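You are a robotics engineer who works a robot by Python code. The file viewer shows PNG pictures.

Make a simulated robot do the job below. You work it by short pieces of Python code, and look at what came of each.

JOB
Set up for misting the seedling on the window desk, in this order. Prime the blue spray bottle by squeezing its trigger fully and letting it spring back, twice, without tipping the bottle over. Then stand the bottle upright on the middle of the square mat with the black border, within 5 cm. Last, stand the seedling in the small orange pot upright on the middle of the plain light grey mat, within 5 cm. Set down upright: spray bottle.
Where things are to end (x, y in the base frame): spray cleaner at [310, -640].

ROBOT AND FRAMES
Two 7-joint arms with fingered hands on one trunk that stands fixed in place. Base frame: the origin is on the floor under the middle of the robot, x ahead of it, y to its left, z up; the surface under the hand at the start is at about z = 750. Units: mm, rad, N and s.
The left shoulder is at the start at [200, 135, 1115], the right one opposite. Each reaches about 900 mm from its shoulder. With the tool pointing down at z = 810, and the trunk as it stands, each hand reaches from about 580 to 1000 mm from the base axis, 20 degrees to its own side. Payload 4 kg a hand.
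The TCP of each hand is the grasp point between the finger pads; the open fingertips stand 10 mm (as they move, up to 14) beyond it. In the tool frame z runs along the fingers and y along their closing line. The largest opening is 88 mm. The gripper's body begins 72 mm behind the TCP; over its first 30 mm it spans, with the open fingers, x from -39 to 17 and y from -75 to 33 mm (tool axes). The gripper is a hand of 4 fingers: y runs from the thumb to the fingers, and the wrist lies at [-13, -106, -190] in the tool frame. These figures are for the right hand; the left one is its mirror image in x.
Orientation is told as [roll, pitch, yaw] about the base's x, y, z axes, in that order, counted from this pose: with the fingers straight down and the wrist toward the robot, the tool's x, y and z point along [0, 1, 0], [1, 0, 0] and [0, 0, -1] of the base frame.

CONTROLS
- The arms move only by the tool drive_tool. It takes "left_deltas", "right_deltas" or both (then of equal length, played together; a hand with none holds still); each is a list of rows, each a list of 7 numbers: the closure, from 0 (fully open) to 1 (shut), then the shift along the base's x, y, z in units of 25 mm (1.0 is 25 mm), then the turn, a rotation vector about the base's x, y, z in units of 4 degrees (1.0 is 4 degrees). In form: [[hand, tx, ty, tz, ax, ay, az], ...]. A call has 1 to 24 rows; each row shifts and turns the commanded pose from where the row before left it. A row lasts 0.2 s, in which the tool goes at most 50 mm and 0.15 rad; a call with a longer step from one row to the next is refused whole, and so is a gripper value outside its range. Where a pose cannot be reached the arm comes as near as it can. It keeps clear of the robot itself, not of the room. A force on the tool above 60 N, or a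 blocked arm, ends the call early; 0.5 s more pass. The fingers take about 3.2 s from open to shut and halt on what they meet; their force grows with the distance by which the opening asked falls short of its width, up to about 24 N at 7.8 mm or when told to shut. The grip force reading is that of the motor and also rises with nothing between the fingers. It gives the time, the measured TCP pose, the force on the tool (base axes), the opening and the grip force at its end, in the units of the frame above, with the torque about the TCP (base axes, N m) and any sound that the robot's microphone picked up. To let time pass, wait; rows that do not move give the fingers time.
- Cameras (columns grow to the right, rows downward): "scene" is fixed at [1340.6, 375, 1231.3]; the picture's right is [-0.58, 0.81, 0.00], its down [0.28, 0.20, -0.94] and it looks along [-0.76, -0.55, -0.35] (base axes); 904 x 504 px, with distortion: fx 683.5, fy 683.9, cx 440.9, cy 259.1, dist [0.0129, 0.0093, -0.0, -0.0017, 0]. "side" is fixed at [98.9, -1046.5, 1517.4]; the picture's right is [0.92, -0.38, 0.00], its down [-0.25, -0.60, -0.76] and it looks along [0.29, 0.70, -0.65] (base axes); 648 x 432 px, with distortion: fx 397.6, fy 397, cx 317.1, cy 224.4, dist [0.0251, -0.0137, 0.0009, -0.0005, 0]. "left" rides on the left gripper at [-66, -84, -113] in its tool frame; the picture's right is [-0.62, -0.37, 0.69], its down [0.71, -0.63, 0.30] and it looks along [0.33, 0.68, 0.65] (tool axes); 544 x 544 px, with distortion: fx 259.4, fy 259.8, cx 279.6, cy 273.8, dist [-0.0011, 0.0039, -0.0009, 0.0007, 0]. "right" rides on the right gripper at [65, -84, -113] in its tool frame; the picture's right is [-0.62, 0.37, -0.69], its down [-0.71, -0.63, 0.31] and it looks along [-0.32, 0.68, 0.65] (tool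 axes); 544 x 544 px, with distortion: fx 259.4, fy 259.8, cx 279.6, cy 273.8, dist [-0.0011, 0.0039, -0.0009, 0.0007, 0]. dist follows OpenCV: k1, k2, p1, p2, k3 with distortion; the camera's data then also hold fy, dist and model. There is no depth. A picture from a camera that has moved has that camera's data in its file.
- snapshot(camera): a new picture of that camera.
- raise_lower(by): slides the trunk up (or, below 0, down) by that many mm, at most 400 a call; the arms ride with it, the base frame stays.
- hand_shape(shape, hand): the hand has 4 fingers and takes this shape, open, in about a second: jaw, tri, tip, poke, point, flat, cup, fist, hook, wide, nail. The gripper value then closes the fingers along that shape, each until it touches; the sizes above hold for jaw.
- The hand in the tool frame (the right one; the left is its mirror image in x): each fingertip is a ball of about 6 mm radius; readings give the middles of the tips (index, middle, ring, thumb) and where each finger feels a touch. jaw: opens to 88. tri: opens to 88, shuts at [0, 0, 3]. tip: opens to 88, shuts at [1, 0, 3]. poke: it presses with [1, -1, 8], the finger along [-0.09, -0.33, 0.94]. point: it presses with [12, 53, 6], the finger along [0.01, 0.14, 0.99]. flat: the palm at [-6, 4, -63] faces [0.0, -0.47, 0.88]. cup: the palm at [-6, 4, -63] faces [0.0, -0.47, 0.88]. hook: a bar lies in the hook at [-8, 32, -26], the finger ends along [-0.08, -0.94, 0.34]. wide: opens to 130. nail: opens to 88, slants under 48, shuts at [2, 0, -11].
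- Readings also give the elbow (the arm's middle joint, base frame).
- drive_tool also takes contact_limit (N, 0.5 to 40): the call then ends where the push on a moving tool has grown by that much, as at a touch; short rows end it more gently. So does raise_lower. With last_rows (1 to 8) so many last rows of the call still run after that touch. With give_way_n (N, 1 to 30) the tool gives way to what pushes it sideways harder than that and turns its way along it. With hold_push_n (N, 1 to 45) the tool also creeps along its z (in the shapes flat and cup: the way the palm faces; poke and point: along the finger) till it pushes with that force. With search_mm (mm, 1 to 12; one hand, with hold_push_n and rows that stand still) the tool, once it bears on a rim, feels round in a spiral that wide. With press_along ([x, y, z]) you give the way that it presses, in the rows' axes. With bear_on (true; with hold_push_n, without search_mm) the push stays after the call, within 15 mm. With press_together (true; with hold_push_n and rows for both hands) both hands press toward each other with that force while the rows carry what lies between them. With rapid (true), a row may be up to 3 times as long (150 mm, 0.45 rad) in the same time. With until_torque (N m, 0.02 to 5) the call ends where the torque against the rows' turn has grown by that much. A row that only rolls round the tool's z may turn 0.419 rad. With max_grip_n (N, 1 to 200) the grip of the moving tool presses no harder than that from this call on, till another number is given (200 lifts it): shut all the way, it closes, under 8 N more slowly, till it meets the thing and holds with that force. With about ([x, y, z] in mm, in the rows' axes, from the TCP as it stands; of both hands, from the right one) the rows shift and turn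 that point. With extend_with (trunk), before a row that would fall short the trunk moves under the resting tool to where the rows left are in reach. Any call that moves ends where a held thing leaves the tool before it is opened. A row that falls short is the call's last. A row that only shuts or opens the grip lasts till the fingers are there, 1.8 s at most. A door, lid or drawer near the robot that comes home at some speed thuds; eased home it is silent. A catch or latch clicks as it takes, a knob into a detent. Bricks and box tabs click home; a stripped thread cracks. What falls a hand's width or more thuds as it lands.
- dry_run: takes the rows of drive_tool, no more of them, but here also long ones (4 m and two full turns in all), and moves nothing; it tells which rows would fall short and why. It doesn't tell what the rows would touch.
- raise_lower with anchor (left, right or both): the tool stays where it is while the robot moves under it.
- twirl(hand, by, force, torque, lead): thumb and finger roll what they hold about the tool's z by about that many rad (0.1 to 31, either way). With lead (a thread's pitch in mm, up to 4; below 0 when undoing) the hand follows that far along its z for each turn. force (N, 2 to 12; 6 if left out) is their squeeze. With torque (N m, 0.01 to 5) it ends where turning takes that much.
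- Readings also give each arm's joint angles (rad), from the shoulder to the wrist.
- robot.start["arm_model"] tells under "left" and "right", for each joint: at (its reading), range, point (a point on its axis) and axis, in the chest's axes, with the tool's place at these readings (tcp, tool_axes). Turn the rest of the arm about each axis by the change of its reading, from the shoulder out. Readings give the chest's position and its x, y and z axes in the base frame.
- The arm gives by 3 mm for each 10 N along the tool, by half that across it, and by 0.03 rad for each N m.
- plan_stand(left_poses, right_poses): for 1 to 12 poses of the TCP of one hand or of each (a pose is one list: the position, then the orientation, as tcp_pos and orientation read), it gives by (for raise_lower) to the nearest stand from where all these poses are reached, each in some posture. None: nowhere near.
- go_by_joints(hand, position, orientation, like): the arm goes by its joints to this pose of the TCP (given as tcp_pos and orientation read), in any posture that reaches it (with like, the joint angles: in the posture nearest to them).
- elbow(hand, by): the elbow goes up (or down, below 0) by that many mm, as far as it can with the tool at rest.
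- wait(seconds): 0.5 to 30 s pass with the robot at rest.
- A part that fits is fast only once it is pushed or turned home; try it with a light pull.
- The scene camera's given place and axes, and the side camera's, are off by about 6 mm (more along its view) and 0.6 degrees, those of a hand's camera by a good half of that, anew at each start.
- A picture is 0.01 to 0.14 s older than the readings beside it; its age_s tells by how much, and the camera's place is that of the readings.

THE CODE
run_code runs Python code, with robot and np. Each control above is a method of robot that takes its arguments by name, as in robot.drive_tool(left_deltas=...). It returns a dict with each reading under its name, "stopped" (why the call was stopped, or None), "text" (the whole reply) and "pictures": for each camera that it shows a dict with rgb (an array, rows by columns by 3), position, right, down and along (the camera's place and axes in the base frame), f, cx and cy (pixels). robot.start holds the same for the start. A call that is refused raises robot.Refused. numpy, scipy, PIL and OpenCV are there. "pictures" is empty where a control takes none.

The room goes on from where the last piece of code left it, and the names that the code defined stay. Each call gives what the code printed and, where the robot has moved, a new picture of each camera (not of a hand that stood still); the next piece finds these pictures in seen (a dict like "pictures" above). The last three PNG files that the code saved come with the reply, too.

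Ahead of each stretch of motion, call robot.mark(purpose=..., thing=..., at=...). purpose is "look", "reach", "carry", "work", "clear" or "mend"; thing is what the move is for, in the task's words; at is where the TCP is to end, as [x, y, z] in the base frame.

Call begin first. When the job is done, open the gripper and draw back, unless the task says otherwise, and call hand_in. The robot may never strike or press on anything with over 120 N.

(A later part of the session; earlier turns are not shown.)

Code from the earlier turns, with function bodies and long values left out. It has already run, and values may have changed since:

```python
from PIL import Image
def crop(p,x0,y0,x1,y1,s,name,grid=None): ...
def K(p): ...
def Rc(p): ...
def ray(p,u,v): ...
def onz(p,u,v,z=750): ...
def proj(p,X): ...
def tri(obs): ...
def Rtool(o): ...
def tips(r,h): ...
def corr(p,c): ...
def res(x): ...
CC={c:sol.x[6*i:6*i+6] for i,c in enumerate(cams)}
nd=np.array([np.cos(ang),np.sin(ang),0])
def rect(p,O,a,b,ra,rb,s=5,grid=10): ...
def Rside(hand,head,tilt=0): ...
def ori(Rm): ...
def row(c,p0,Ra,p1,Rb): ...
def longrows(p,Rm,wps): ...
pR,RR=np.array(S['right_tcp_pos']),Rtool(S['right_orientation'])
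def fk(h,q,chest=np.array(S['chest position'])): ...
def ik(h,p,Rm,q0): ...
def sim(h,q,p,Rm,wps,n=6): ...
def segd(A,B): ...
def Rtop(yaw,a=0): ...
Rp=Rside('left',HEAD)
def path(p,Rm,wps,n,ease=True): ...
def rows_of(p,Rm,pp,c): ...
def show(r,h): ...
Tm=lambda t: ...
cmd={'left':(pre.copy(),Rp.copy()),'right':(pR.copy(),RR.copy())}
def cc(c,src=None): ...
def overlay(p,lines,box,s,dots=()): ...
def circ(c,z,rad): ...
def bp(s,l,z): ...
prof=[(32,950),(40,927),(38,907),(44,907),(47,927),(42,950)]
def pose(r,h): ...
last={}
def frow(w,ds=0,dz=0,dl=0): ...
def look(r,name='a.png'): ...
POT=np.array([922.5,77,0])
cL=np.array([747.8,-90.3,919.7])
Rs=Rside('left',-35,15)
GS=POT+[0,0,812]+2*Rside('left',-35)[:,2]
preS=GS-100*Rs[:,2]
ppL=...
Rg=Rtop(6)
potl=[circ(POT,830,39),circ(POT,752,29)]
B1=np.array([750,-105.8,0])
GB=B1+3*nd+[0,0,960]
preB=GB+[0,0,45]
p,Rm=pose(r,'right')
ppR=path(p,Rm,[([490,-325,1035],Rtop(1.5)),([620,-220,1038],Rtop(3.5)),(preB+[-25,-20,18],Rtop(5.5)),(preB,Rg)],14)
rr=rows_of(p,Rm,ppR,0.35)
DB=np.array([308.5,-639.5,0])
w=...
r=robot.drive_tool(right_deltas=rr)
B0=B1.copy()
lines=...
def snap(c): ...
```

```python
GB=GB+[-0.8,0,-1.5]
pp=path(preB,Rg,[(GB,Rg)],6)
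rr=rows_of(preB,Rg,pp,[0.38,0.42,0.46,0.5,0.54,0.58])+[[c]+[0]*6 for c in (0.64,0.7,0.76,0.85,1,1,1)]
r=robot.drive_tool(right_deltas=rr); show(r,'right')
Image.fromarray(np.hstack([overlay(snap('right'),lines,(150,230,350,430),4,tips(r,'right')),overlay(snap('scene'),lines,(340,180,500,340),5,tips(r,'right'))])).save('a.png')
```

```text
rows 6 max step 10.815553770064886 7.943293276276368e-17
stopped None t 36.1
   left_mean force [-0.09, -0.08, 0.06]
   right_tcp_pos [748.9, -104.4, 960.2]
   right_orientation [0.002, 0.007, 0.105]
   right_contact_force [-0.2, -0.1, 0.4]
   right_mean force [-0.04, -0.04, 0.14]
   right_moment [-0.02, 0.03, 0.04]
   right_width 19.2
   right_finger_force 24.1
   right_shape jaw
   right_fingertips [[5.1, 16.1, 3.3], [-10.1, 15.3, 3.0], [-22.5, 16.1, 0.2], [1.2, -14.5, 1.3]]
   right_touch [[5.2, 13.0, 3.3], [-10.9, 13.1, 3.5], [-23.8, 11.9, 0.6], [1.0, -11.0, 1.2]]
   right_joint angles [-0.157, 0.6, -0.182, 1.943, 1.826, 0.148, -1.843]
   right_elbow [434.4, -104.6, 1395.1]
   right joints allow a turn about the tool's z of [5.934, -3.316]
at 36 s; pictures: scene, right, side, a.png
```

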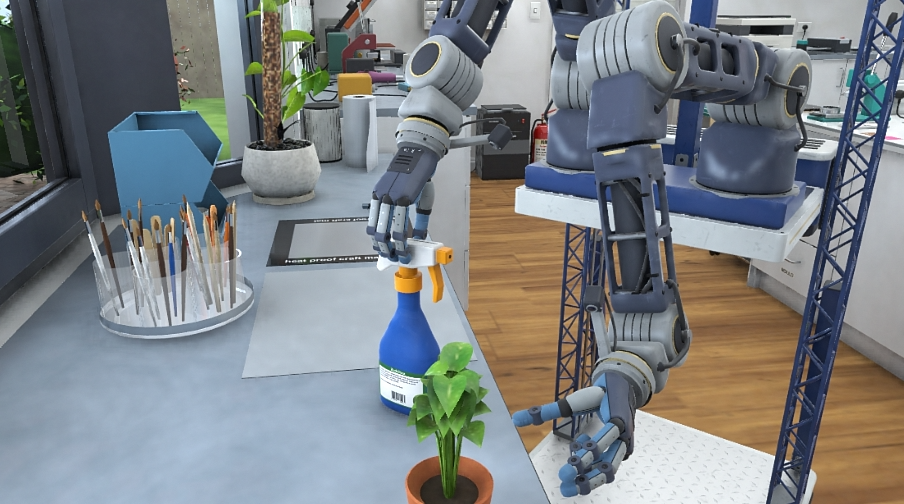

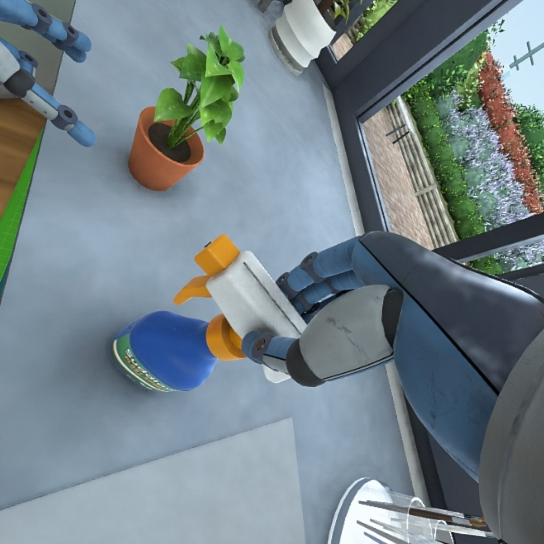

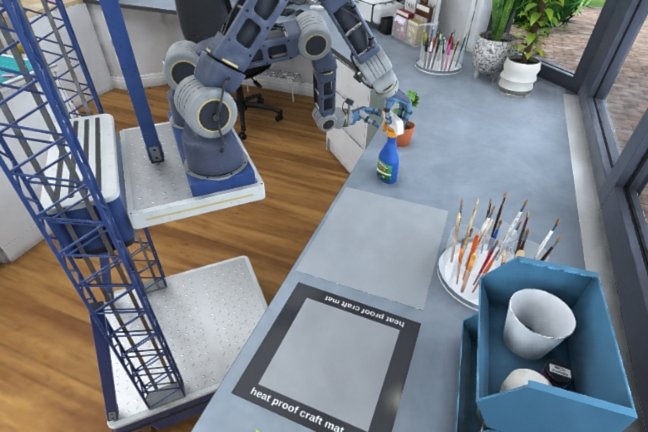

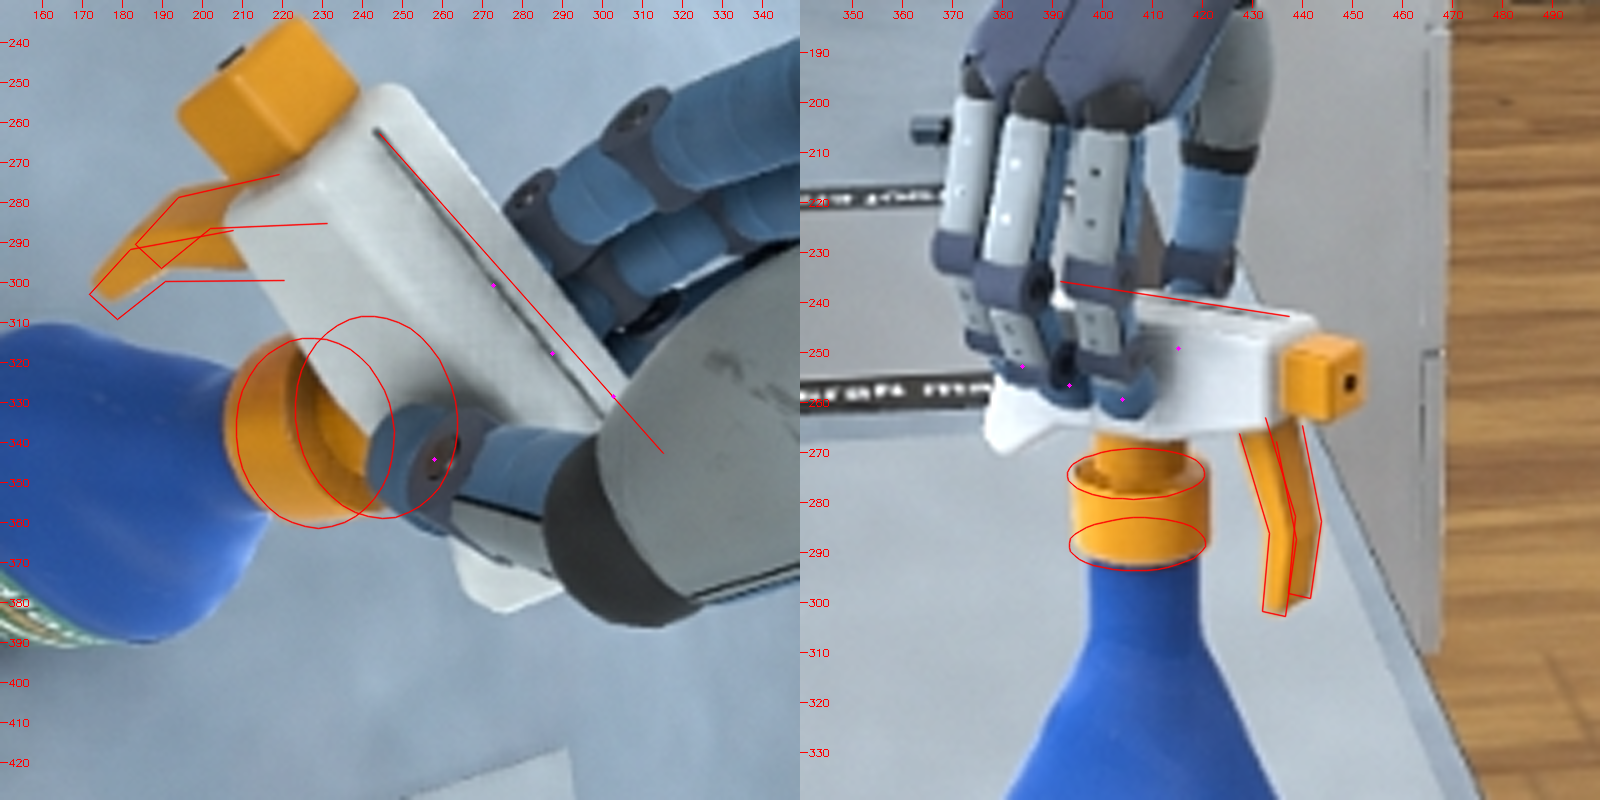

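```python
robot.mark(purpose='carry',thing='blue spray bottle',at=[310,-637,960])
UP=GB+[0,0,35]
r=robot.drive_tool(right_deltas=rows_of(GB,Rg,path(GB,Rg,[(UP,Rg)],5),1)); show(r,'right')
Rd=Rtop(-35); DT=np.array([308.5,-639.5,0])+2*Rd[:,0]+[0,0,GB[2]]
ppC=path(UP,Rg,[([635,-290,1000],Rtop(-8)),([480,-485,1000],Rtop(-22)),(DT+[0,0,18],Rd)],24)
rc=rows_of(UP,Rg,ppC,1); print(robot.dry_run(right_deltas=rc)['text'])
print('gap to brush holder centre',min(np.linalg.norm(a[:2]-[725,-620]) for a,b in ppC))
```

```text
rows 5 max step 10.60606060606051 7.943293276276368e-17
stopped None t 37.8
   right_tcp_pos [749.5, -103.8, 994.1]
   right_orientation [0.002, 0.007, 0.105]
   right_contact_force [0.0, 0.1, -4.7]
   right_moment [0.02, 0.01, -0.02]
   right_width 19.2
   right_finger_force 24.0
   right_shape jaw
   right_fingertips [[5.1, 16.1, 3.3], [-10.3, 16.1, 3.2], [-22.5, 16.1, 0.2], [1.2, -14.5, 1.3]]
   right_touch [[5.0, 13.4, 2.8], [-9.5, 12.9, 3.1], [-23.2, 11.6, 0.5], [0.6, -10.9, 1.8]]
   right_joint angles [-0.175, 0.531, -0.202, 1.927, 1.253, 0.155, -1.272]
   right_elbow [410.9, -103.7, 1406.1]
   right joints allow a turn about the tool's z of [0.524, -3.316]
rows 24 max step 31.64978140599379 0.03550768639297434
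every row is in reach
right fingertips at the last pose, as now bent (base frame): [[326.0, -644.0, 975.0], [318.0, -656.0, 975.0], [310.0, -667.0, 978.0], [299.0, -630.0, 976.0]]
gap to brush holder centre 272.4844920425297
at 38 s; pictures: scene, right, side
```

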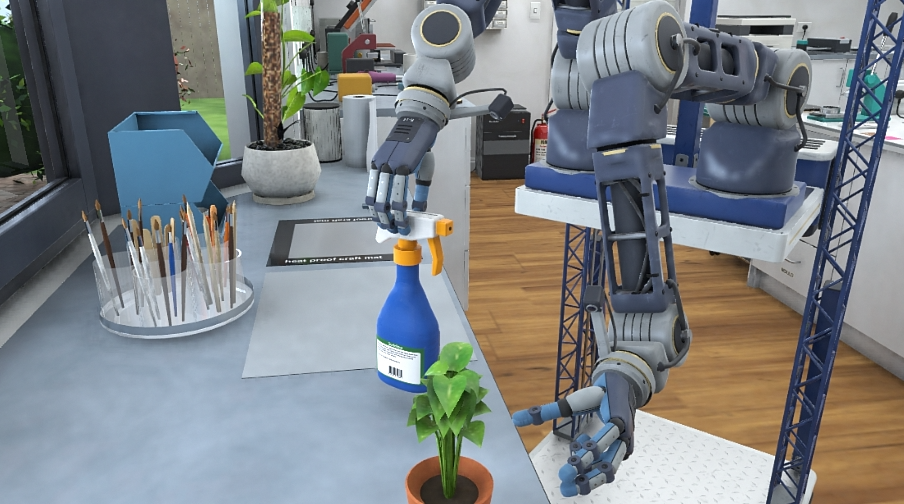

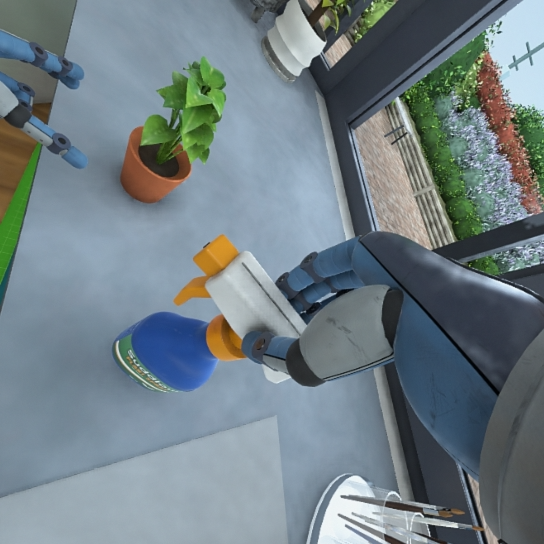

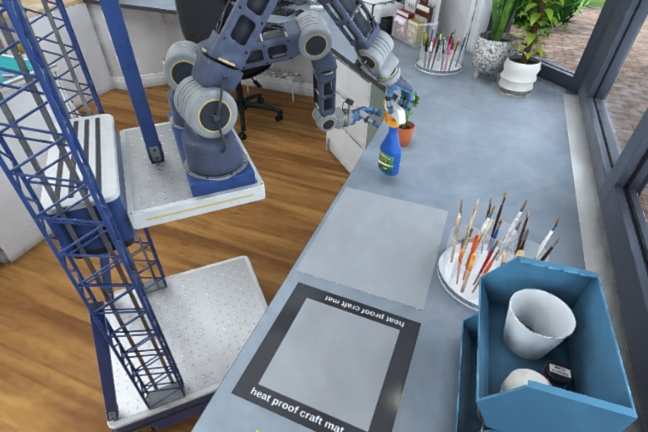

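```python
r=robot.drive_tool(right_deltas=rc); show(r,'right')
if r['stopped'] is None and np.linalg.norm(np.array(r['right_tcp_pos'])-(DT+[0,0,18]))<6 and r['right_width']>15:
    r=robot.drive_tool(right_deltas=[[1,0,0,-d/25,0,0,0] for d in (5,4,3,2,2,2,2,1.5,1.5,1.5)],contact_limit=3.5); show(r,'right')
```

```text
stopped None t 43.0
   right_tcp_pos [307.2, -638.6, 975.4]
   right_orientation [0.002, 0.004, -0.612]
   right_contact_force [0.4, -0.4, -5.4]
   right_moment [0.04, 0.04, 0.0]
   right_width 19.0
   right_finger_force 23.8
   right_shape jaw
   right_fingertips [[5.1, 16.1, 3.3], [-10.3, 16.1, 3.2], [-22.5, 16.1, 0.2], [-0.1, -13.4, 1.6]]
   right_touch [[5.2, 12.3, 3.0], [-9.3, 12.8, 2.6], [-22.8, 12.2, 0.9], [-0.2, -10.9, 2.1]]
   right_joint angles [1.072, 0.668, -0.627, 1.904, 1.456, 0.866, -2.047]
   right_elbow [298.6, -359.7, 1382.5]
   right joints allow a turn about the tool's z of [5.236, -2.967]
stopped stopped in row 7 (right hand): the force on the tool changed by as much as was asked; the commanded pose now lies on the row's line, as far along as the tool got t 44.9
   right_tcp_pos [309.4, -640.8, 961.8]
   right_orientation [0.002, 0.004, -0.612]
   right_contact_force [-0.3, -0.8, -4.3]
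   right_moment [0.02, 0.01, 0.03]
   right_width 19.0
   right_finger_force 23.9
   right_shape jaw
   right_fingertips [[5.1, 16.1, 3.3], [-10.3, 16.1, 3.2], [-22.5, 16.1, 0.2], [-0.1, -13.4, 1.6]]
   right_touch [[5.6, 12.5, 3.3], [-9.0, 13.2, 3.1], [-23.0, 12.2, 0.1], [0.1, -11.4, 3.2]]
   right_joint angles [1.082, 0.696, -0.607, 1.904, 1.492, 0.855, -2.082]
   right_elbow [302.0, -370.8, 1373.5]
   right joints allow a turn about the tool's z of [5.411, -2.967]
   stopped in row 7 (right hand) the force on the tool changed by as much as was asked; the commanded pose now lies on the row's line, as far along as the tool got
at 45 s; pictures: scene, right, side
```

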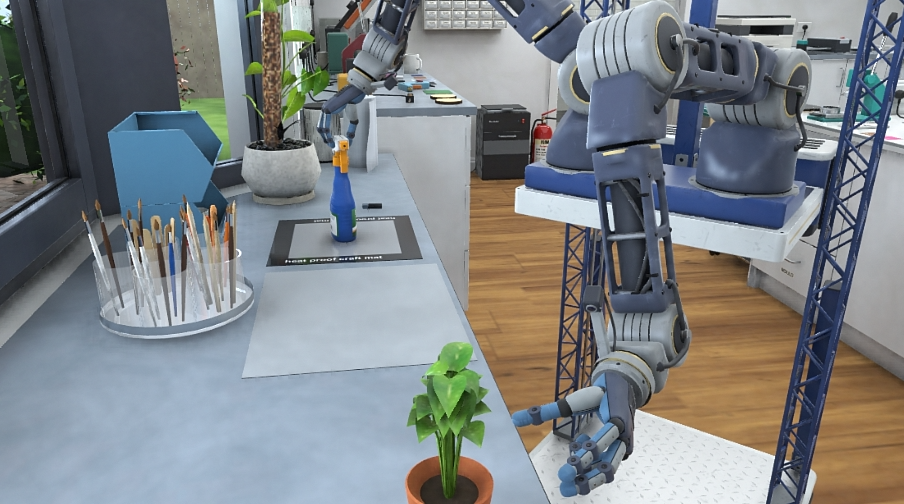

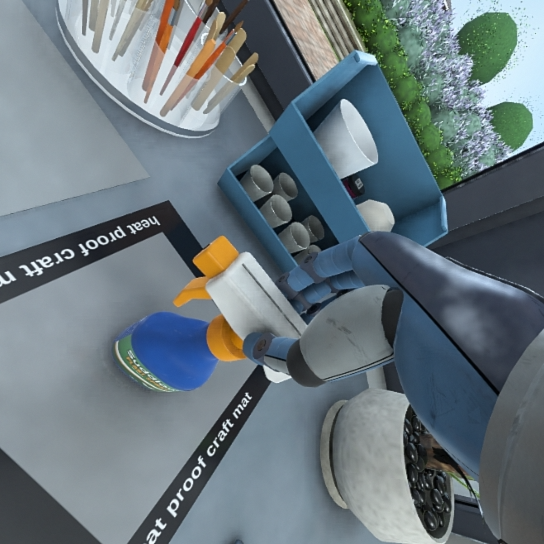

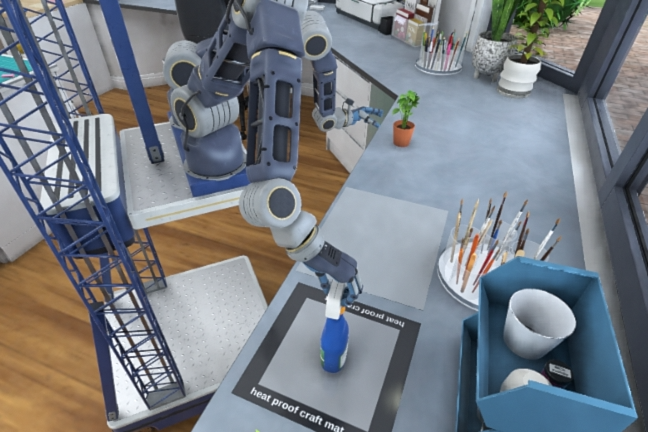

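```python
r=robot.drive_tool(right_deltas=[[1,0,0,-1/25,0,0,0]]*2+[[1]+[0]*6]*2); print(r['right_tcp_pos'],r['right_mean force'],r['right_moment'])
if r['right_mean force'][2]>-1.8:
    robot.mark(purpose='clear',thing='blue spray bottle',at=[270,-590,1075])
    r=robot.drive_tool(right_deltas=[[c]+[0]*6 for c in (0.82,0.77,0.72,0.66,0.6,0.54,0.48,0.42)]); show(r,'right')
p,Rm=pose(r,'right')
ppB=path(p,Rd,[(p+[0,0,50],Rd),([270,-590,1075],Rd)],8); rb=rows_of(p,Rd,ppB,np.linspace(0.36,0,8))
print(robot.dry_run(right_deltas=rb)['text'])
```

```text
[309.8, -640.7, 962.1] [-0.08, -0.81, 1.12] [-0.03, -0.02, -0.02]
stopped None t 49.6
   left_mean force [0.02, -0.09, 0.08]
   right_tcp_pos [309.7, -639.7, 961.7]
   right_orientation [0.001, 0.002, -0.612]
   right_contact_force [0.6, 0.2, 0.0]
   right_mean force [-0.08, -0.12, -0.49]
   right_moment [-0.02, 0.01, -0.03]
   right_width 50.0
   right_finger_force 0.0
   right_shape jaw
   right_fingertips [[5.3, 31.0, 2.9], [-9.3, 30.6, 3.2], [-23.0, 32.7, 1.4], [0.1, -31.7, 2.4]]
   right_joint angles [1.084, 0.698, -0.607, 1.902, 1.492, 0.855, -2.084]
   right_elbow [300.6, -371.3, 1371.4]
   right joints allow a turn about the tool's z of [5.411, -2.967]
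rows 8 max step 24.569373003387067 0.0
every row is in reach
right fingertips at the last pose, as now bent (base frame): [[298.0, -603.0, 1071.0], [290.0, -615.0, 1071.0], [283.0, -627.0, 1073.0], [244.0, -571.0, 1072.0]]
at 50 s; pictures: scene, right, side
```

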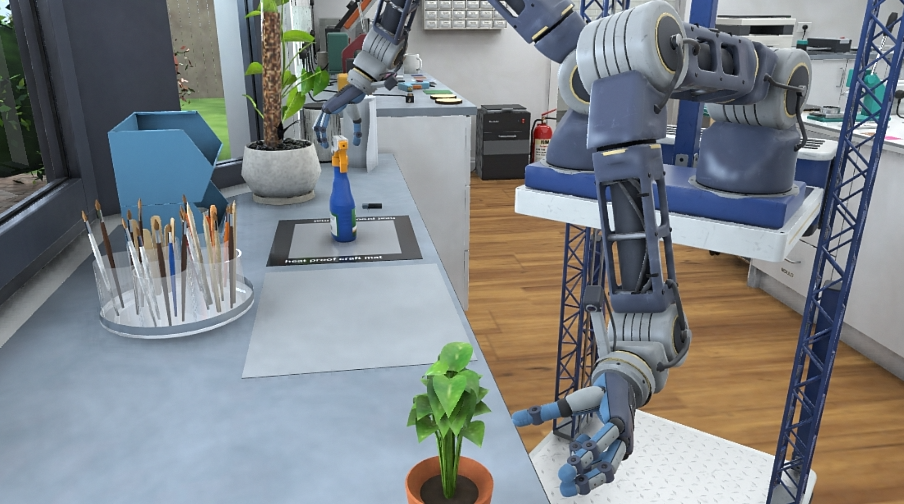

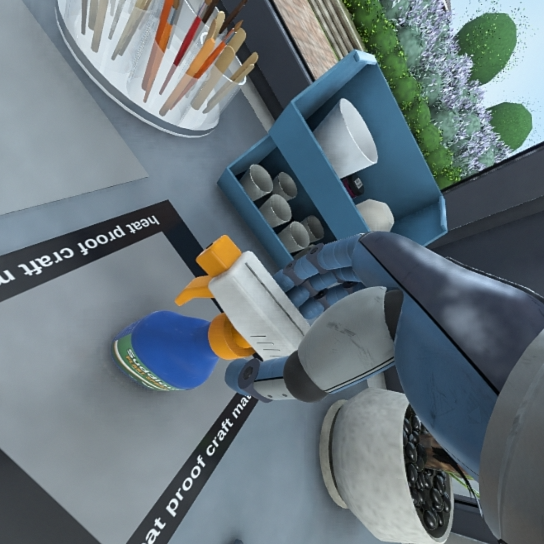

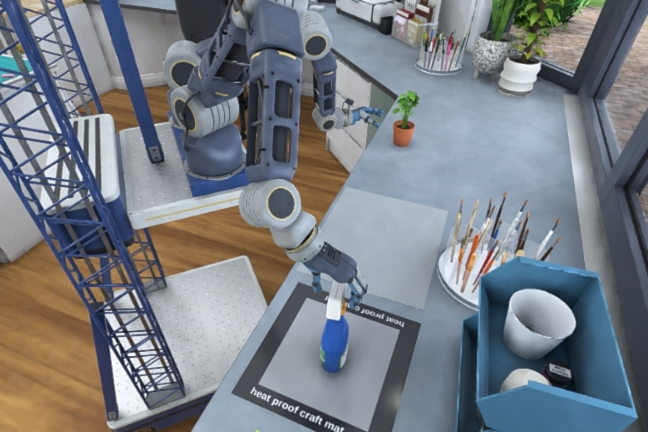

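```python
r=robot.drive_tool(right_deltas=rb); show(r,'right'); print(r['left_tcp_pos'],r['left_orientation'])
Lp=snap('left')
Image.fromarray(overlay(Lp,potl,(240,160,544,440),3,tips(r,'left'))).save('a.png')
Rf=Rside('left',-95,15); MG=np.array([575.5,-358,0]); DS=MG+[0,0,GS[2]]+2*Rside('left',-95)[:,2]
wL=[(GS,Rs),(GS+[0,0,35],Rs),([820,-110,855],Rside('left',-58,15)),([690,-260,852],Rside('left',-79,15)),(DS+[0,0,16],Rf),(DS,Rf)]
print(robot.dry_run(left_deltas=longrows(preS,Rs,wL))['text'])
sim('left',r['left_joint angles'],preS,Rs,wL)
```

```text
stopped None t 51.7
   right_tcp_pos [271.0, -589.3, 1072.7]
   right_orientation [0.001, 0.002, -0.612]
   right_contact_force [0.2, -0.2, -0.1]
   right_moment [-0.01, 0.0, 0.01]
   right_width 87.6
   right_finger_force 0.2
   right_shape jaw
   right_fingertips [[5.4, 49.2, 2.3], [-9.9, 50.2, 2.4], [-23.7, 49.9, 0.3], [0.1, -49.6, 1.1]]
   right_joint angles [1.014, 0.38, -0.752, 2.002, 1.169, 0.909, -1.874]
   right_elbow [264.0, -283.6, 1442.1]
   right joints allow a turn about the tool's z of [4.363, -2.793]
[845.4, 131.0, 840.6] [-1.306, -0.002, 0.961]
every row is in reach
left fingertips at the last pose, as now bent (base frame): [[624.0, -369.0, 821.0], [625.0, -367.0, 806.0], [574.0, -311.0, 805.0], [526.0, -358.0, 813.0]]
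[924.138  75.853 812.   ] [-0.25  1.44 -0.26  1.35  0.24 -0.96  1.59] 0.0 elbow [ 553.   55. 1126.] w [711.  96. 849.]
[924.138  75.853 847.   ] [-0.26  1.35 -0.27  1.43  0.23 -0.95  1.59] 0.0 elbow [ 550.   52. 1159.] w [711.  96. 884.]
[820, -110, 855] [-0.48  1.26 -0.2   1.69  0.03 -1.16  1.6 ] 0.0 elbow [ 517.  -20. 1193.] w [631.  -8. 892.]
[690, -260, 852] [-0.69  1.23 -0.12  1.82 -0.09 -1.27  1.54] 0.0 elbow [ 474.  -84. 1201.] w [550. -97. 889.]
[ 575.326 -359.992  828.   ] [-0.86  1.29 -0.05  1.79 -0.17 -1.3   1.47] 0.0 elbow [ 435. -132. 1181.] w [ 486. -165.  865.]
[ 575.326 -359.992  812.   ] [-0.85  1.33 -0.05  1.75 -0.17 -1.31  1.47] 0.0 elbow [ 437. -134. 1165.] w [ 486. -165.  849.]
at 52 s; pictures: scene, right, side, a.png
```

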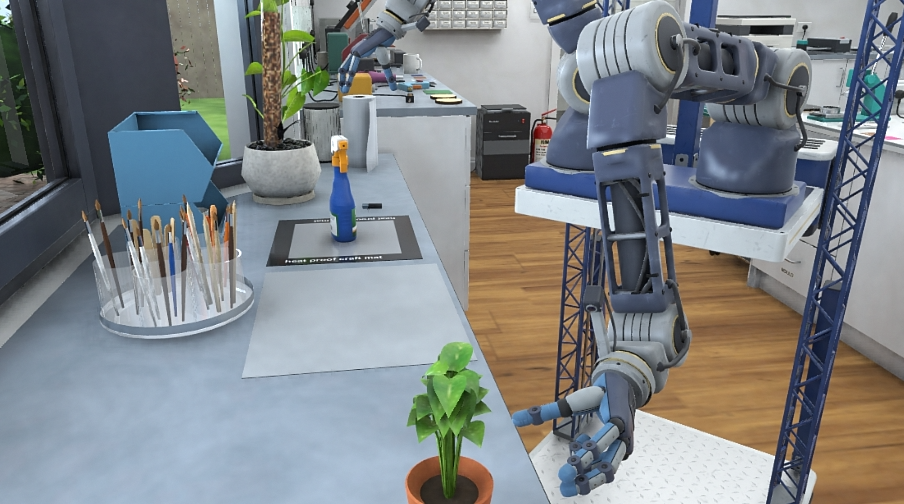

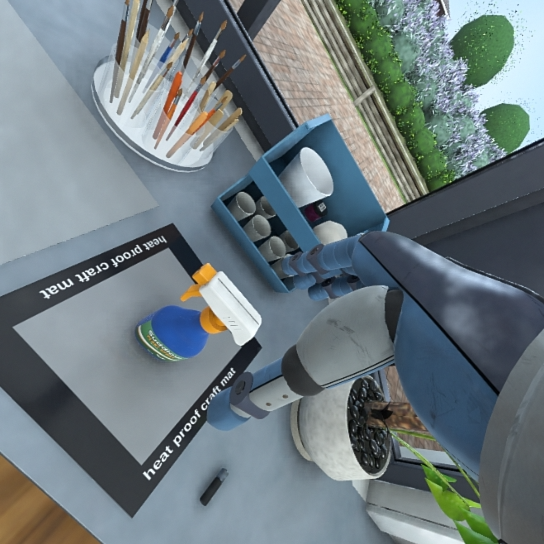

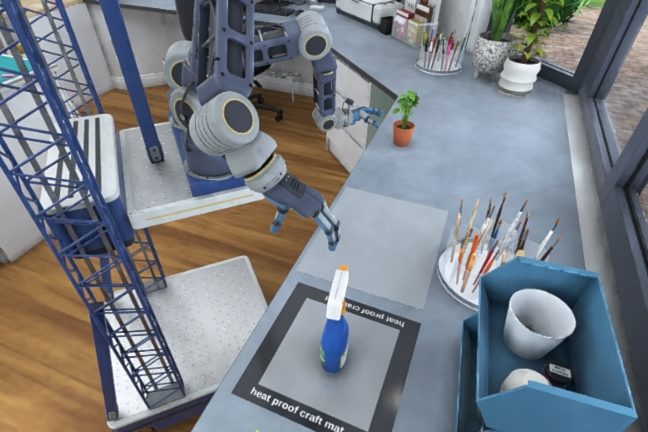

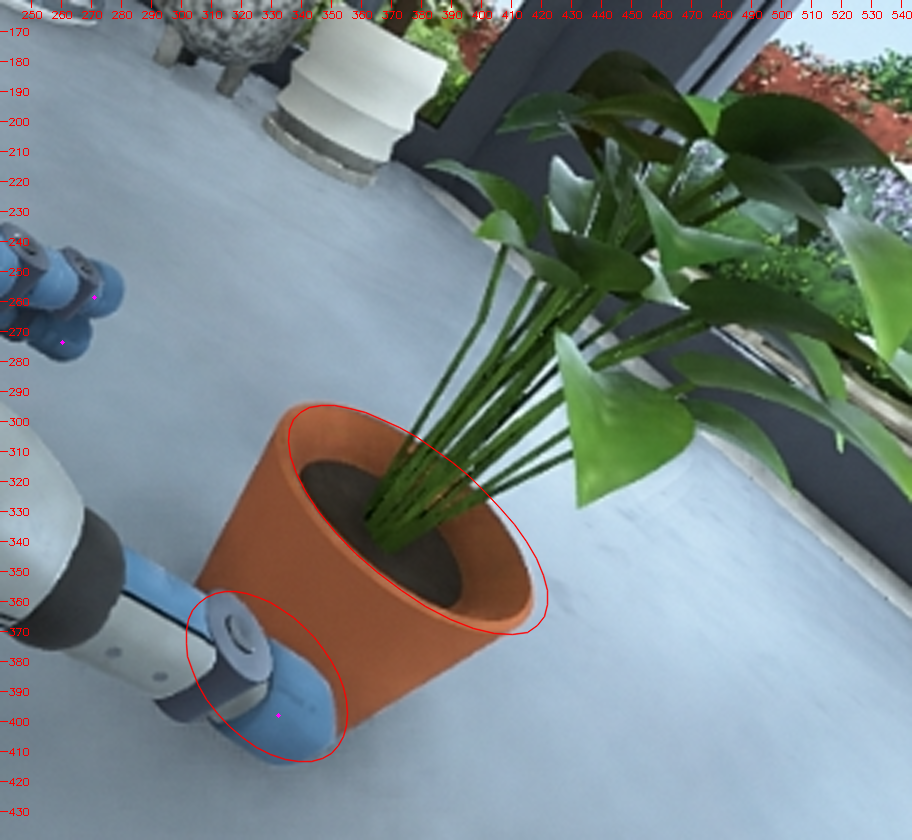

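```python
POT=POT+1.5*Rs[:,1]; GS=POT+[0,0,809]+2*Rside('left',-35)[:,2]
potl=[circ(POT,829,39),circ(POT,751,29)]
robot.mark(purpose='reach',thing='seedling in the small orange pot',at=GS.round().tolist())
r=robot.hand_shape(shape='wide',hand='left'); print(r['left_fingertips'],r['left_width'])
pp=path(preS,Rs,[(GS,Rs)],9)
r=robot.drive_tool(left_deltas=rows_of(preS,Rs,pp,np.linspace(0.04,0.26,9))); show(r,'left')
Image.fromarray(np.hstack([overlay(snap('left'),potl,(200,200,440,440),3,tips(r,'left')),overlay(snap('scene'),potl,(380,324,560,504),4,tips(r,'left'))])).save('a.png')
```

```text
[[-5.1, 69.3, -11.6], [8.2, 70.4, -10.1], [23.3, 65.7, -9.6], [2.2, -69.7, -11.8]] 129.2
rows 9 max step 13.81222858937043 1.9280600095241655e-16
stopped None t 54.9
   left_tcp_pos [926.9, 76.8, 811.1]
   left_orientation [-1.307, -0.002, 0.964]
   left_contact_force [-0.2, -0.9, 0.0]
   left_moment [0.02, 0.02, 0.0]
   left_width 97.9
   left_finger_force 5.7
   left_shape wide
   left_fingertips [[-5.3, 49.9, 1.0], [8.8, 53.3, 1.3], [22.6, 55.1, -1.4], [-0.4, -52.4, -1.3]]
   left_joint angles [-0.239, 1.44, -0.248, 1.347, 0.241, -0.956, 1.567]
   left_elbow [551.6, 56.8, 1126.5]
   left joints allow a turn about the tool's z of [1.92, -2.793]
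at 55 s; pictures: scene, left, side, a.png
```

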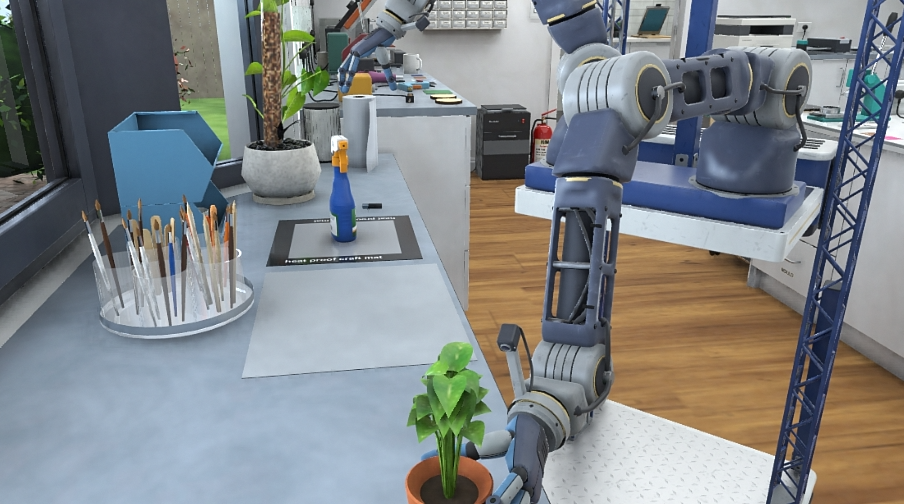

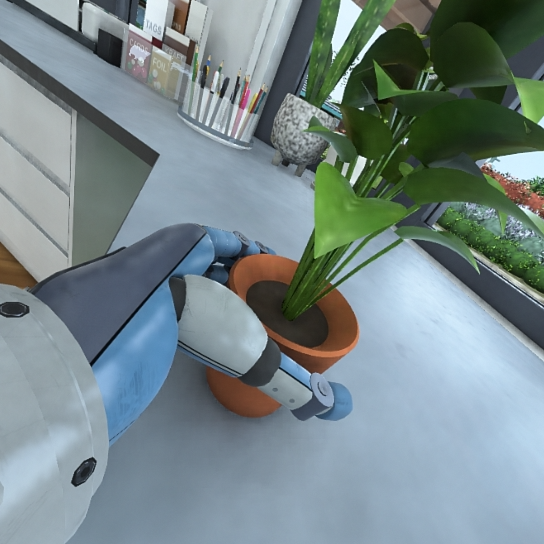

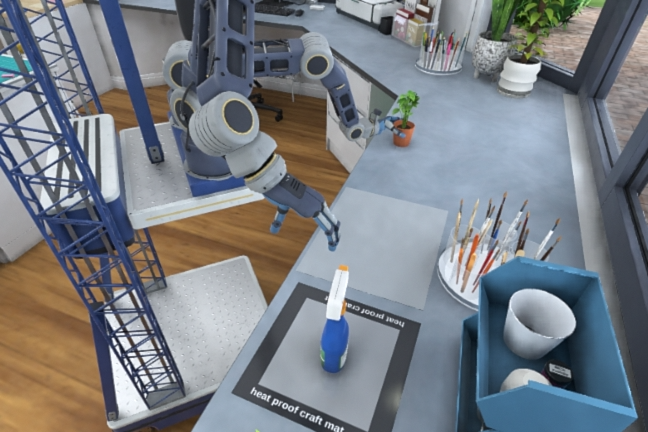

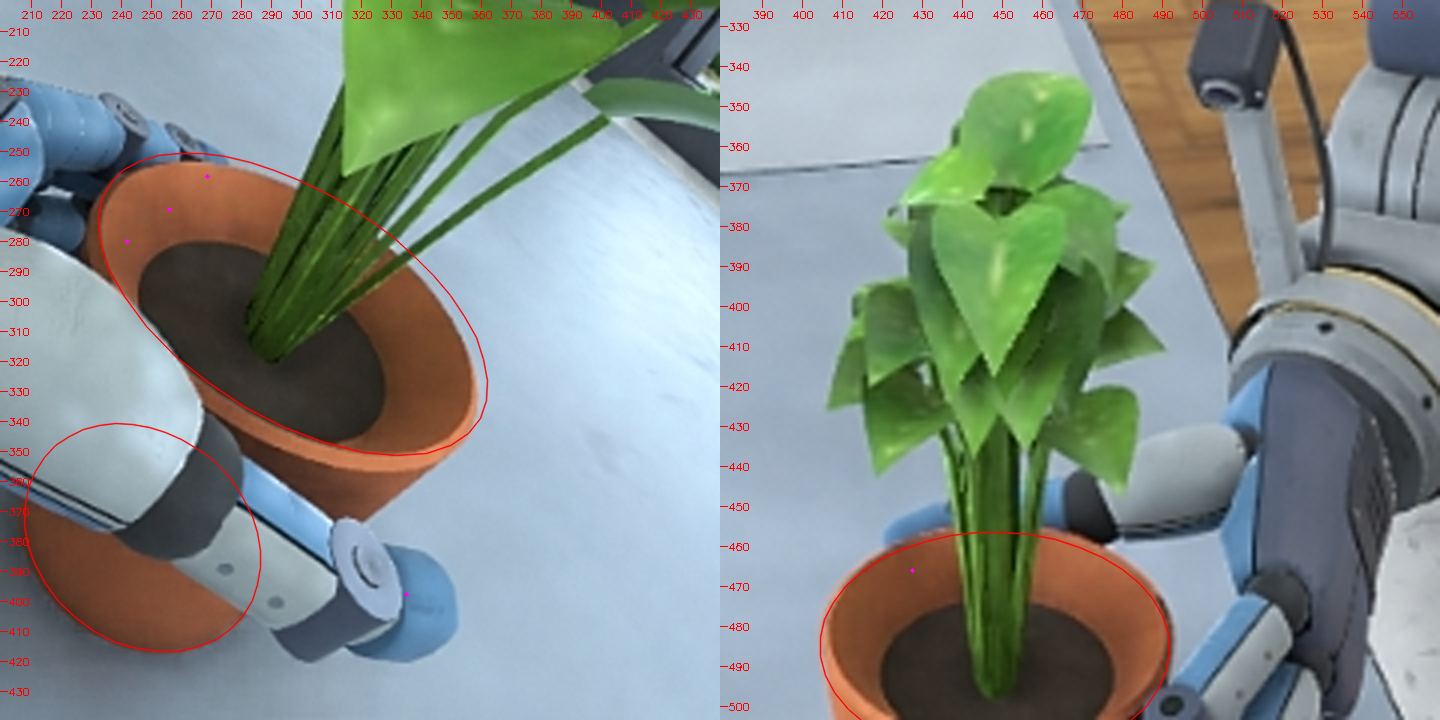

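```python
r=robot.drive_tool(left_deltas=[[c]+[0]*6 for c in (0.30,0.34,0.38,0.42,0.46,0.5,0.55,0.55,0.55)],max_grip_n=15); show(r,'left')
```

```text
stopped None t 57.6
   left_tcp_pos [926.8, 76.9, 811.3]
   left_orientation [-1.306, 0.0, 0.962]
   left_contact_force [-0.5, -0.3, -0.8]
   left_mean force [-0.21, 0.12, -0.05]
   left_moment [0.0, 0.05, 0.01]
   left_width 78.1
   left_finger_force 14.9
   left_shape wide
   left_fingertips [[-5.9, 49.2, 2.2], [9.1, 42.6, 4.1], [22.3, 44.3, 0.1], [-0.6, -43.0, 3.8]]
   left_touch [[-6.5, 36.8, -17.0], [9.2, 37.4, 2.1], None, [-0.1, -37.8, -4.1]]
   left_joint angles [-0.239, 1.438, -0.248, 1.349, 0.239, -0.955, 1.569]
   left_elbow [551.6, 56.8, 1126.5]
   right_mean force [-0.04, -0.01, -0.02]
   left joints allow a turn about the tool's z of [1.92, -2.793]
at 58 s; pictures: scene, left, side
```

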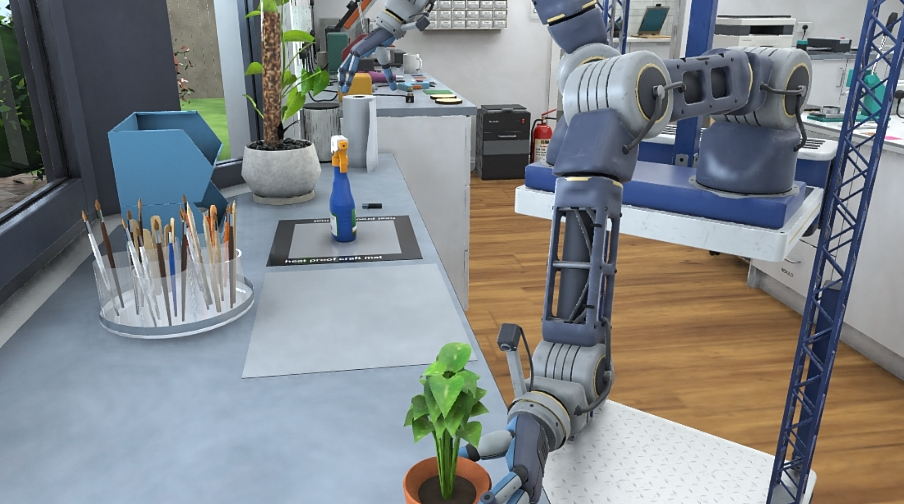

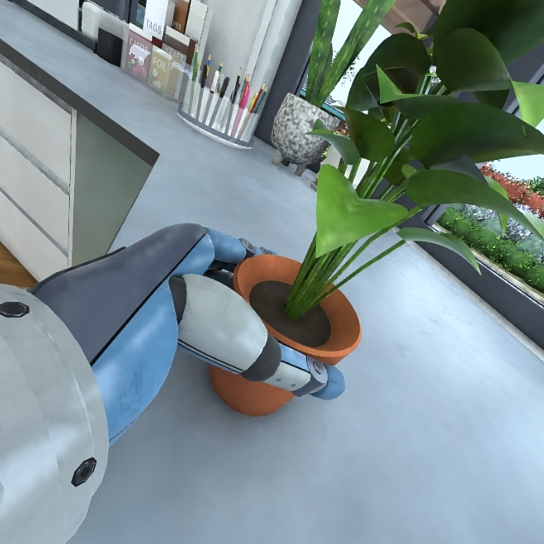

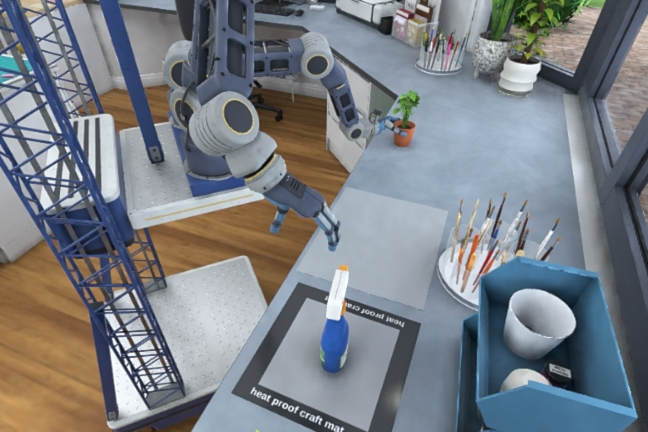

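```python
DS=MG+[0,0,GS[2]]+3*Rside('left',-95)[:,2]
robot.mark(purpose='carry',thing='seedling in the small orange pot',at=DS.round().tolist())
UP=GS+[0,0,30]
r=robot.drive_tool(left_deltas=rows_of(GS,Rs,path(GS,Rs,[(UP,Rs)],5),0.55)); show(r,'left')
ppC=path(UP,Rs,[([830,-115,845],Rside('left',-58,15)),([700,-262,842],Rside('left',-79,15)),(DS+[0,0,16],Rf)],22)
rc=rows_of(UP,Rs,ppC,0.55); print(robot.dry_run(left_deltas=rc)['text'])
```

```text
rows 5 max step 9.090909090909008 1.9280600095241655e-16
stopped None t 59.0
   left_tcp_pos [925.3, 76.4, 840.0]
   left_orientation [-1.306, -0.002, 0.962]
   left_contact_force [1.8, 0.7, -1.8]
   left_moment [0.05, 0.01, -0.02]
   left_width 77.9
   left_finger_force 14.7
   left_shape wide
   left_fingertips [[-5.9, 49.2, 2.2], [9.1, 42.6, 4.1], [22.3, 44.3, 0.1], [2.4, -42.6, 4.0]]
   left_touch [[-7.4, 37.2, -16.8], [9.3, 36.3, 1.7], None, [1.4, -37.8, -4.0]]
   left_joint angles [-0.257, 1.365, -0.271, 1.419, 0.229, -0.948, 1.59]
   left_elbow [550.4, 53.5, 1153.1]
   left joints allow a turn about the tool's z of [2.269, -3.142]
rows 22 max step 28.61257686027824 0.05326301401453949
every row is in reach
left fingertips at the last pose, as now bent (base frame): [[624.0, -369.0, 831.0], [618.0, -367.0, 817.0], [621.0, -360.0, 804.0], [533.0, -360.0, 824.0]]
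at 59 s; pictures: scene, left, side
```

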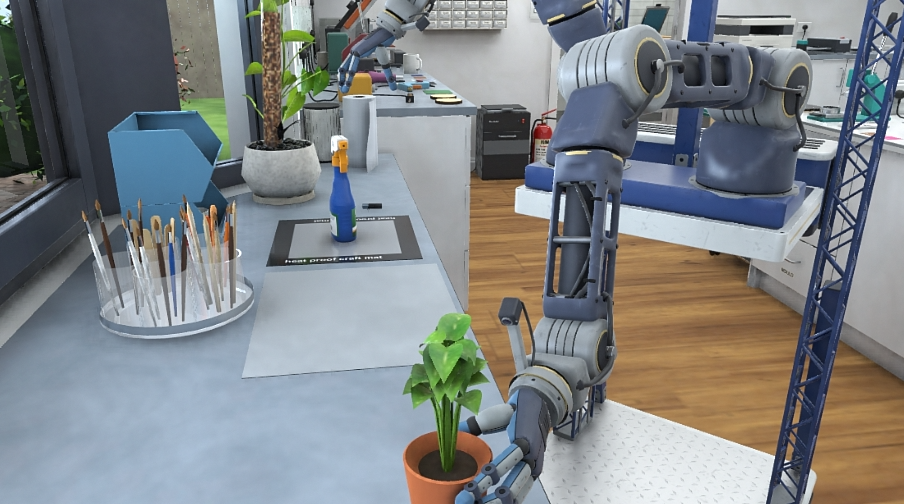

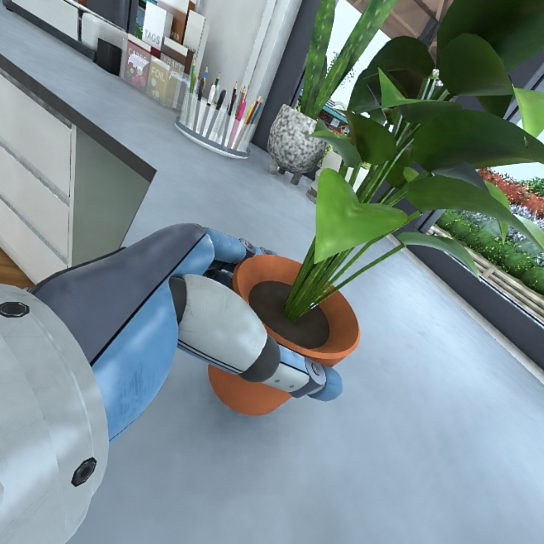

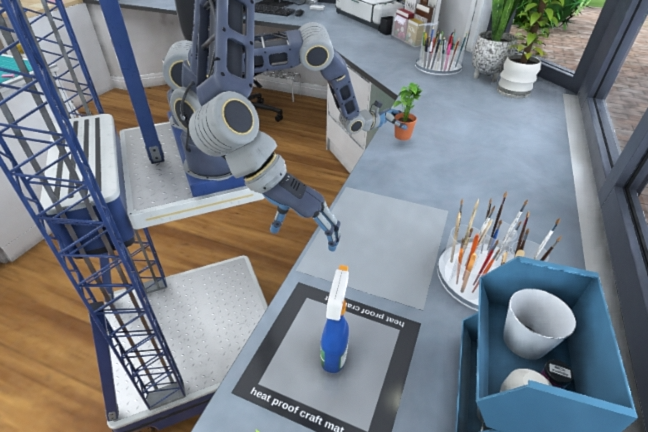

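```python
r=robot.drive_tool(left_deltas=rc); show(r,'left')
if r['stopped'] is None and np.linalg.norm(np.array(r['left_tcp_pos'])-(DS+[0,0,16]))<6 and r['left_width']>70:
    r=robot.drive_tool(left_deltas=[[0.55,0,0,-d/25,0,0,0] for d in (4,3,3,2,2,1.5,1.5,1,1,1)],contact_limit=3); show(r,'left')
    r=robot.wait(seconds=0.5); print(r['left_mean force'],r['left_tcp_pos'])
```

```text
stopped None t 63.9
   left_tcp_pos [575.0, -362.3, 827.6]
   left_orientation [-1.309, 0.001, -0.086]
   left_contact_force [0.3, -0.4, -1.8]
   left_moment [0.0, 0.0, 0.0]
   left_width 78.2
   left_finger_force 15.1
   left_shape wide
   left_fingertips [[-5.8, 48.1, 2.9], [9.6, 40.8, 5.1], [22.3, 44.3, 0.1], [1.3, -44.0, 3.4]]
   left_touch [[-6.3, 35.6, -16.8], None, None, [-2.8, -36.3, -19.9]]
   left_joint angles [-0.862, 1.283, -0.058, 1.792, -0.162, -1.306, 1.478]
   left_elbow [431.7, -133.7, 1182.5]
   left joints allow a turn about the tool's z of [3.84, -3.84]
stopped stopped in row 8 (left hand): the force on the tool changed by as much as was asked; the commanded pose now lies on the row's line, as far along as the tool got t 66.0
   left_tcp_pos [574.8, -361.3, 812.4]
   left_orientation [-1.308, 0.0, -0.085]
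   left_contact_force [-0.2, 1.4, -0.4]
   left_moment [-0.01, -0.04, -0.02]
   left_width 77.0
   left_finger_force 14.9
   left_shape wide
   left_fingertips [[-5.6, 48.4, 3.3], [9.2, 41.4, 3.3], [22.3, 44.3, 0.1], [-0.4, -43.3, 2.4]]
   left_touch [[-5.3, 36.2, -17.3], None, None, [-2.5, -36.1, -19.3]]
   left_joint angles [-0.855, 1.323, -0.051, 1.761, -0.162, -1.314, 1.471]
   left_elbow [435.9, -133.6, 1166.1]
   left joints allow a turn about the tool's z of [3.84, -3.84]
   stopped in row 8 (left hand) the force on the tool changed by as much as was asked; the commanded pose now lies on the row's line, as far along as the tool got
[0.67, 0.65, -0.44] [574.8, -361.3, 812.4]
at 66 s; pictures: scene, left, side
```

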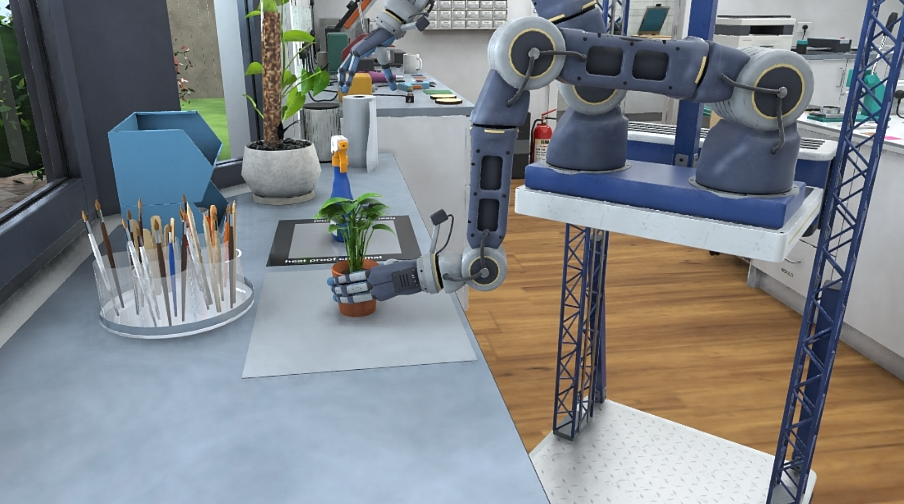

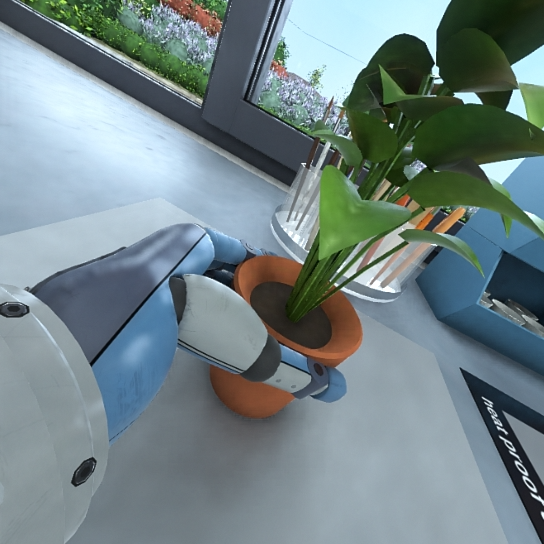

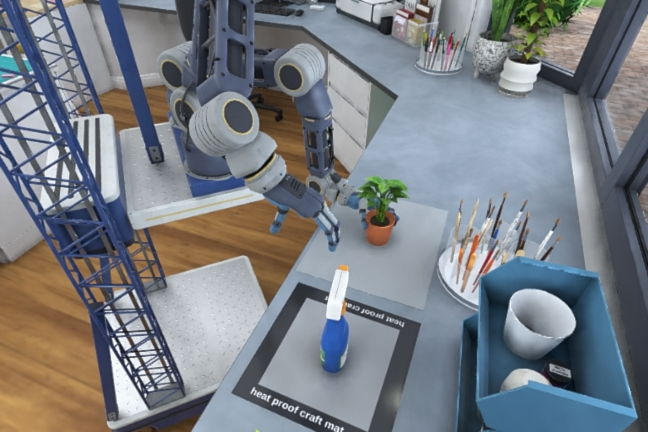

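```python
p,Rm=pose(r,'left'); END=p-150*Rf[:,2]+[10,0,15]
robot.mark(purpose='clear',thing='seedling in the small orange pot',at=END.round().tolist())
r=robot.drive_tool(left_deltas=[[c]+[0]*6 for c in (0.44,0.40,0.37,0.34,0.30,0.26,0.22,0.18)]); show(r,'left')
rb=rows_of(p,Rf,path(p,Rf,[(p-75*Rf[:,2],Rf),(END,Rf)],10),[0.14,0.1,0.06,0.03,0,0,0,0,0,0])
d=robot.dry_run(left_deltas=rb); print(d['text'])
if 'every row is in reach' in d and r['left_width']>95 and 'left_touch' not in r:
    r=robot.drive_tool(left_deltas=rb); show(r,'left')
```

```text
stopped None t 69.9
   left_tcp_pos [574.4, -361.7, 812.1]
   left_orientation [-1.309, 0.003, -0.086]
   left_contact_force [0.0, 0.8, 0.5]
   left_mean force [0.21, 0.17, -0.09]
   left_moment [-0.02, -0.06, 0.01]
   left_width 107.7
   left_finger_force 0.0
   left_shape wide
   left_fingertips [[-5.7, 58.7, -3.0], [9.4, 58.8, -2.7], [23.2, 60.2, -4.6], [-0.1, -59.1, -4.6]]
   left_joint angles [-0.857, 1.325, -0.051, 1.759, -0.162, -1.314, 1.471]
   left_elbow [436.0, -135.8, 1168.0]
   right_mean force [-0.04, 0.11, 0.05]
   left joints allow a turn about the tool's z of [3.84, -3.84]
rows 10 max step 19.014277650419515 7.227105195000032e-17
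every row is in reach
left fingertips at the last pose, as now bent (base frame): [[657.0, -221.0, 872.0], [658.0, -218.0, 858.0], [659.0, -212.0, 845.0], [540.0, -208.0, 867.0]]
stopped None t 72.5
   left_tcp_pos [600.4, -216.4, 867.1]
   left_orientation [-1.311, 0.003, -0.086]
   left_contact_force [0.0, -1.0, -0.1]
   left_moment [-0.01, -0.02, 0.01]
   left_width 128.9
   left_finger_force 0.0
   left_shape wide
   left_fingertips [[-6.2, 70.1, -12.2], [9.0, 70.9, -10.2], [22.3, 71.1, -14.3], [-0.3, -71.2, -13.2]]
   left_joint angles [-0.672, 1.173, -0.211, 2.096, -0.431, -1.552, 1.543]
   left_elbow [477.3, -75.5, 1217.8]
   left joints allow a turn about the tool's z of [5.061, -1.222]
at 73 s; pictures: scene, left, side
```

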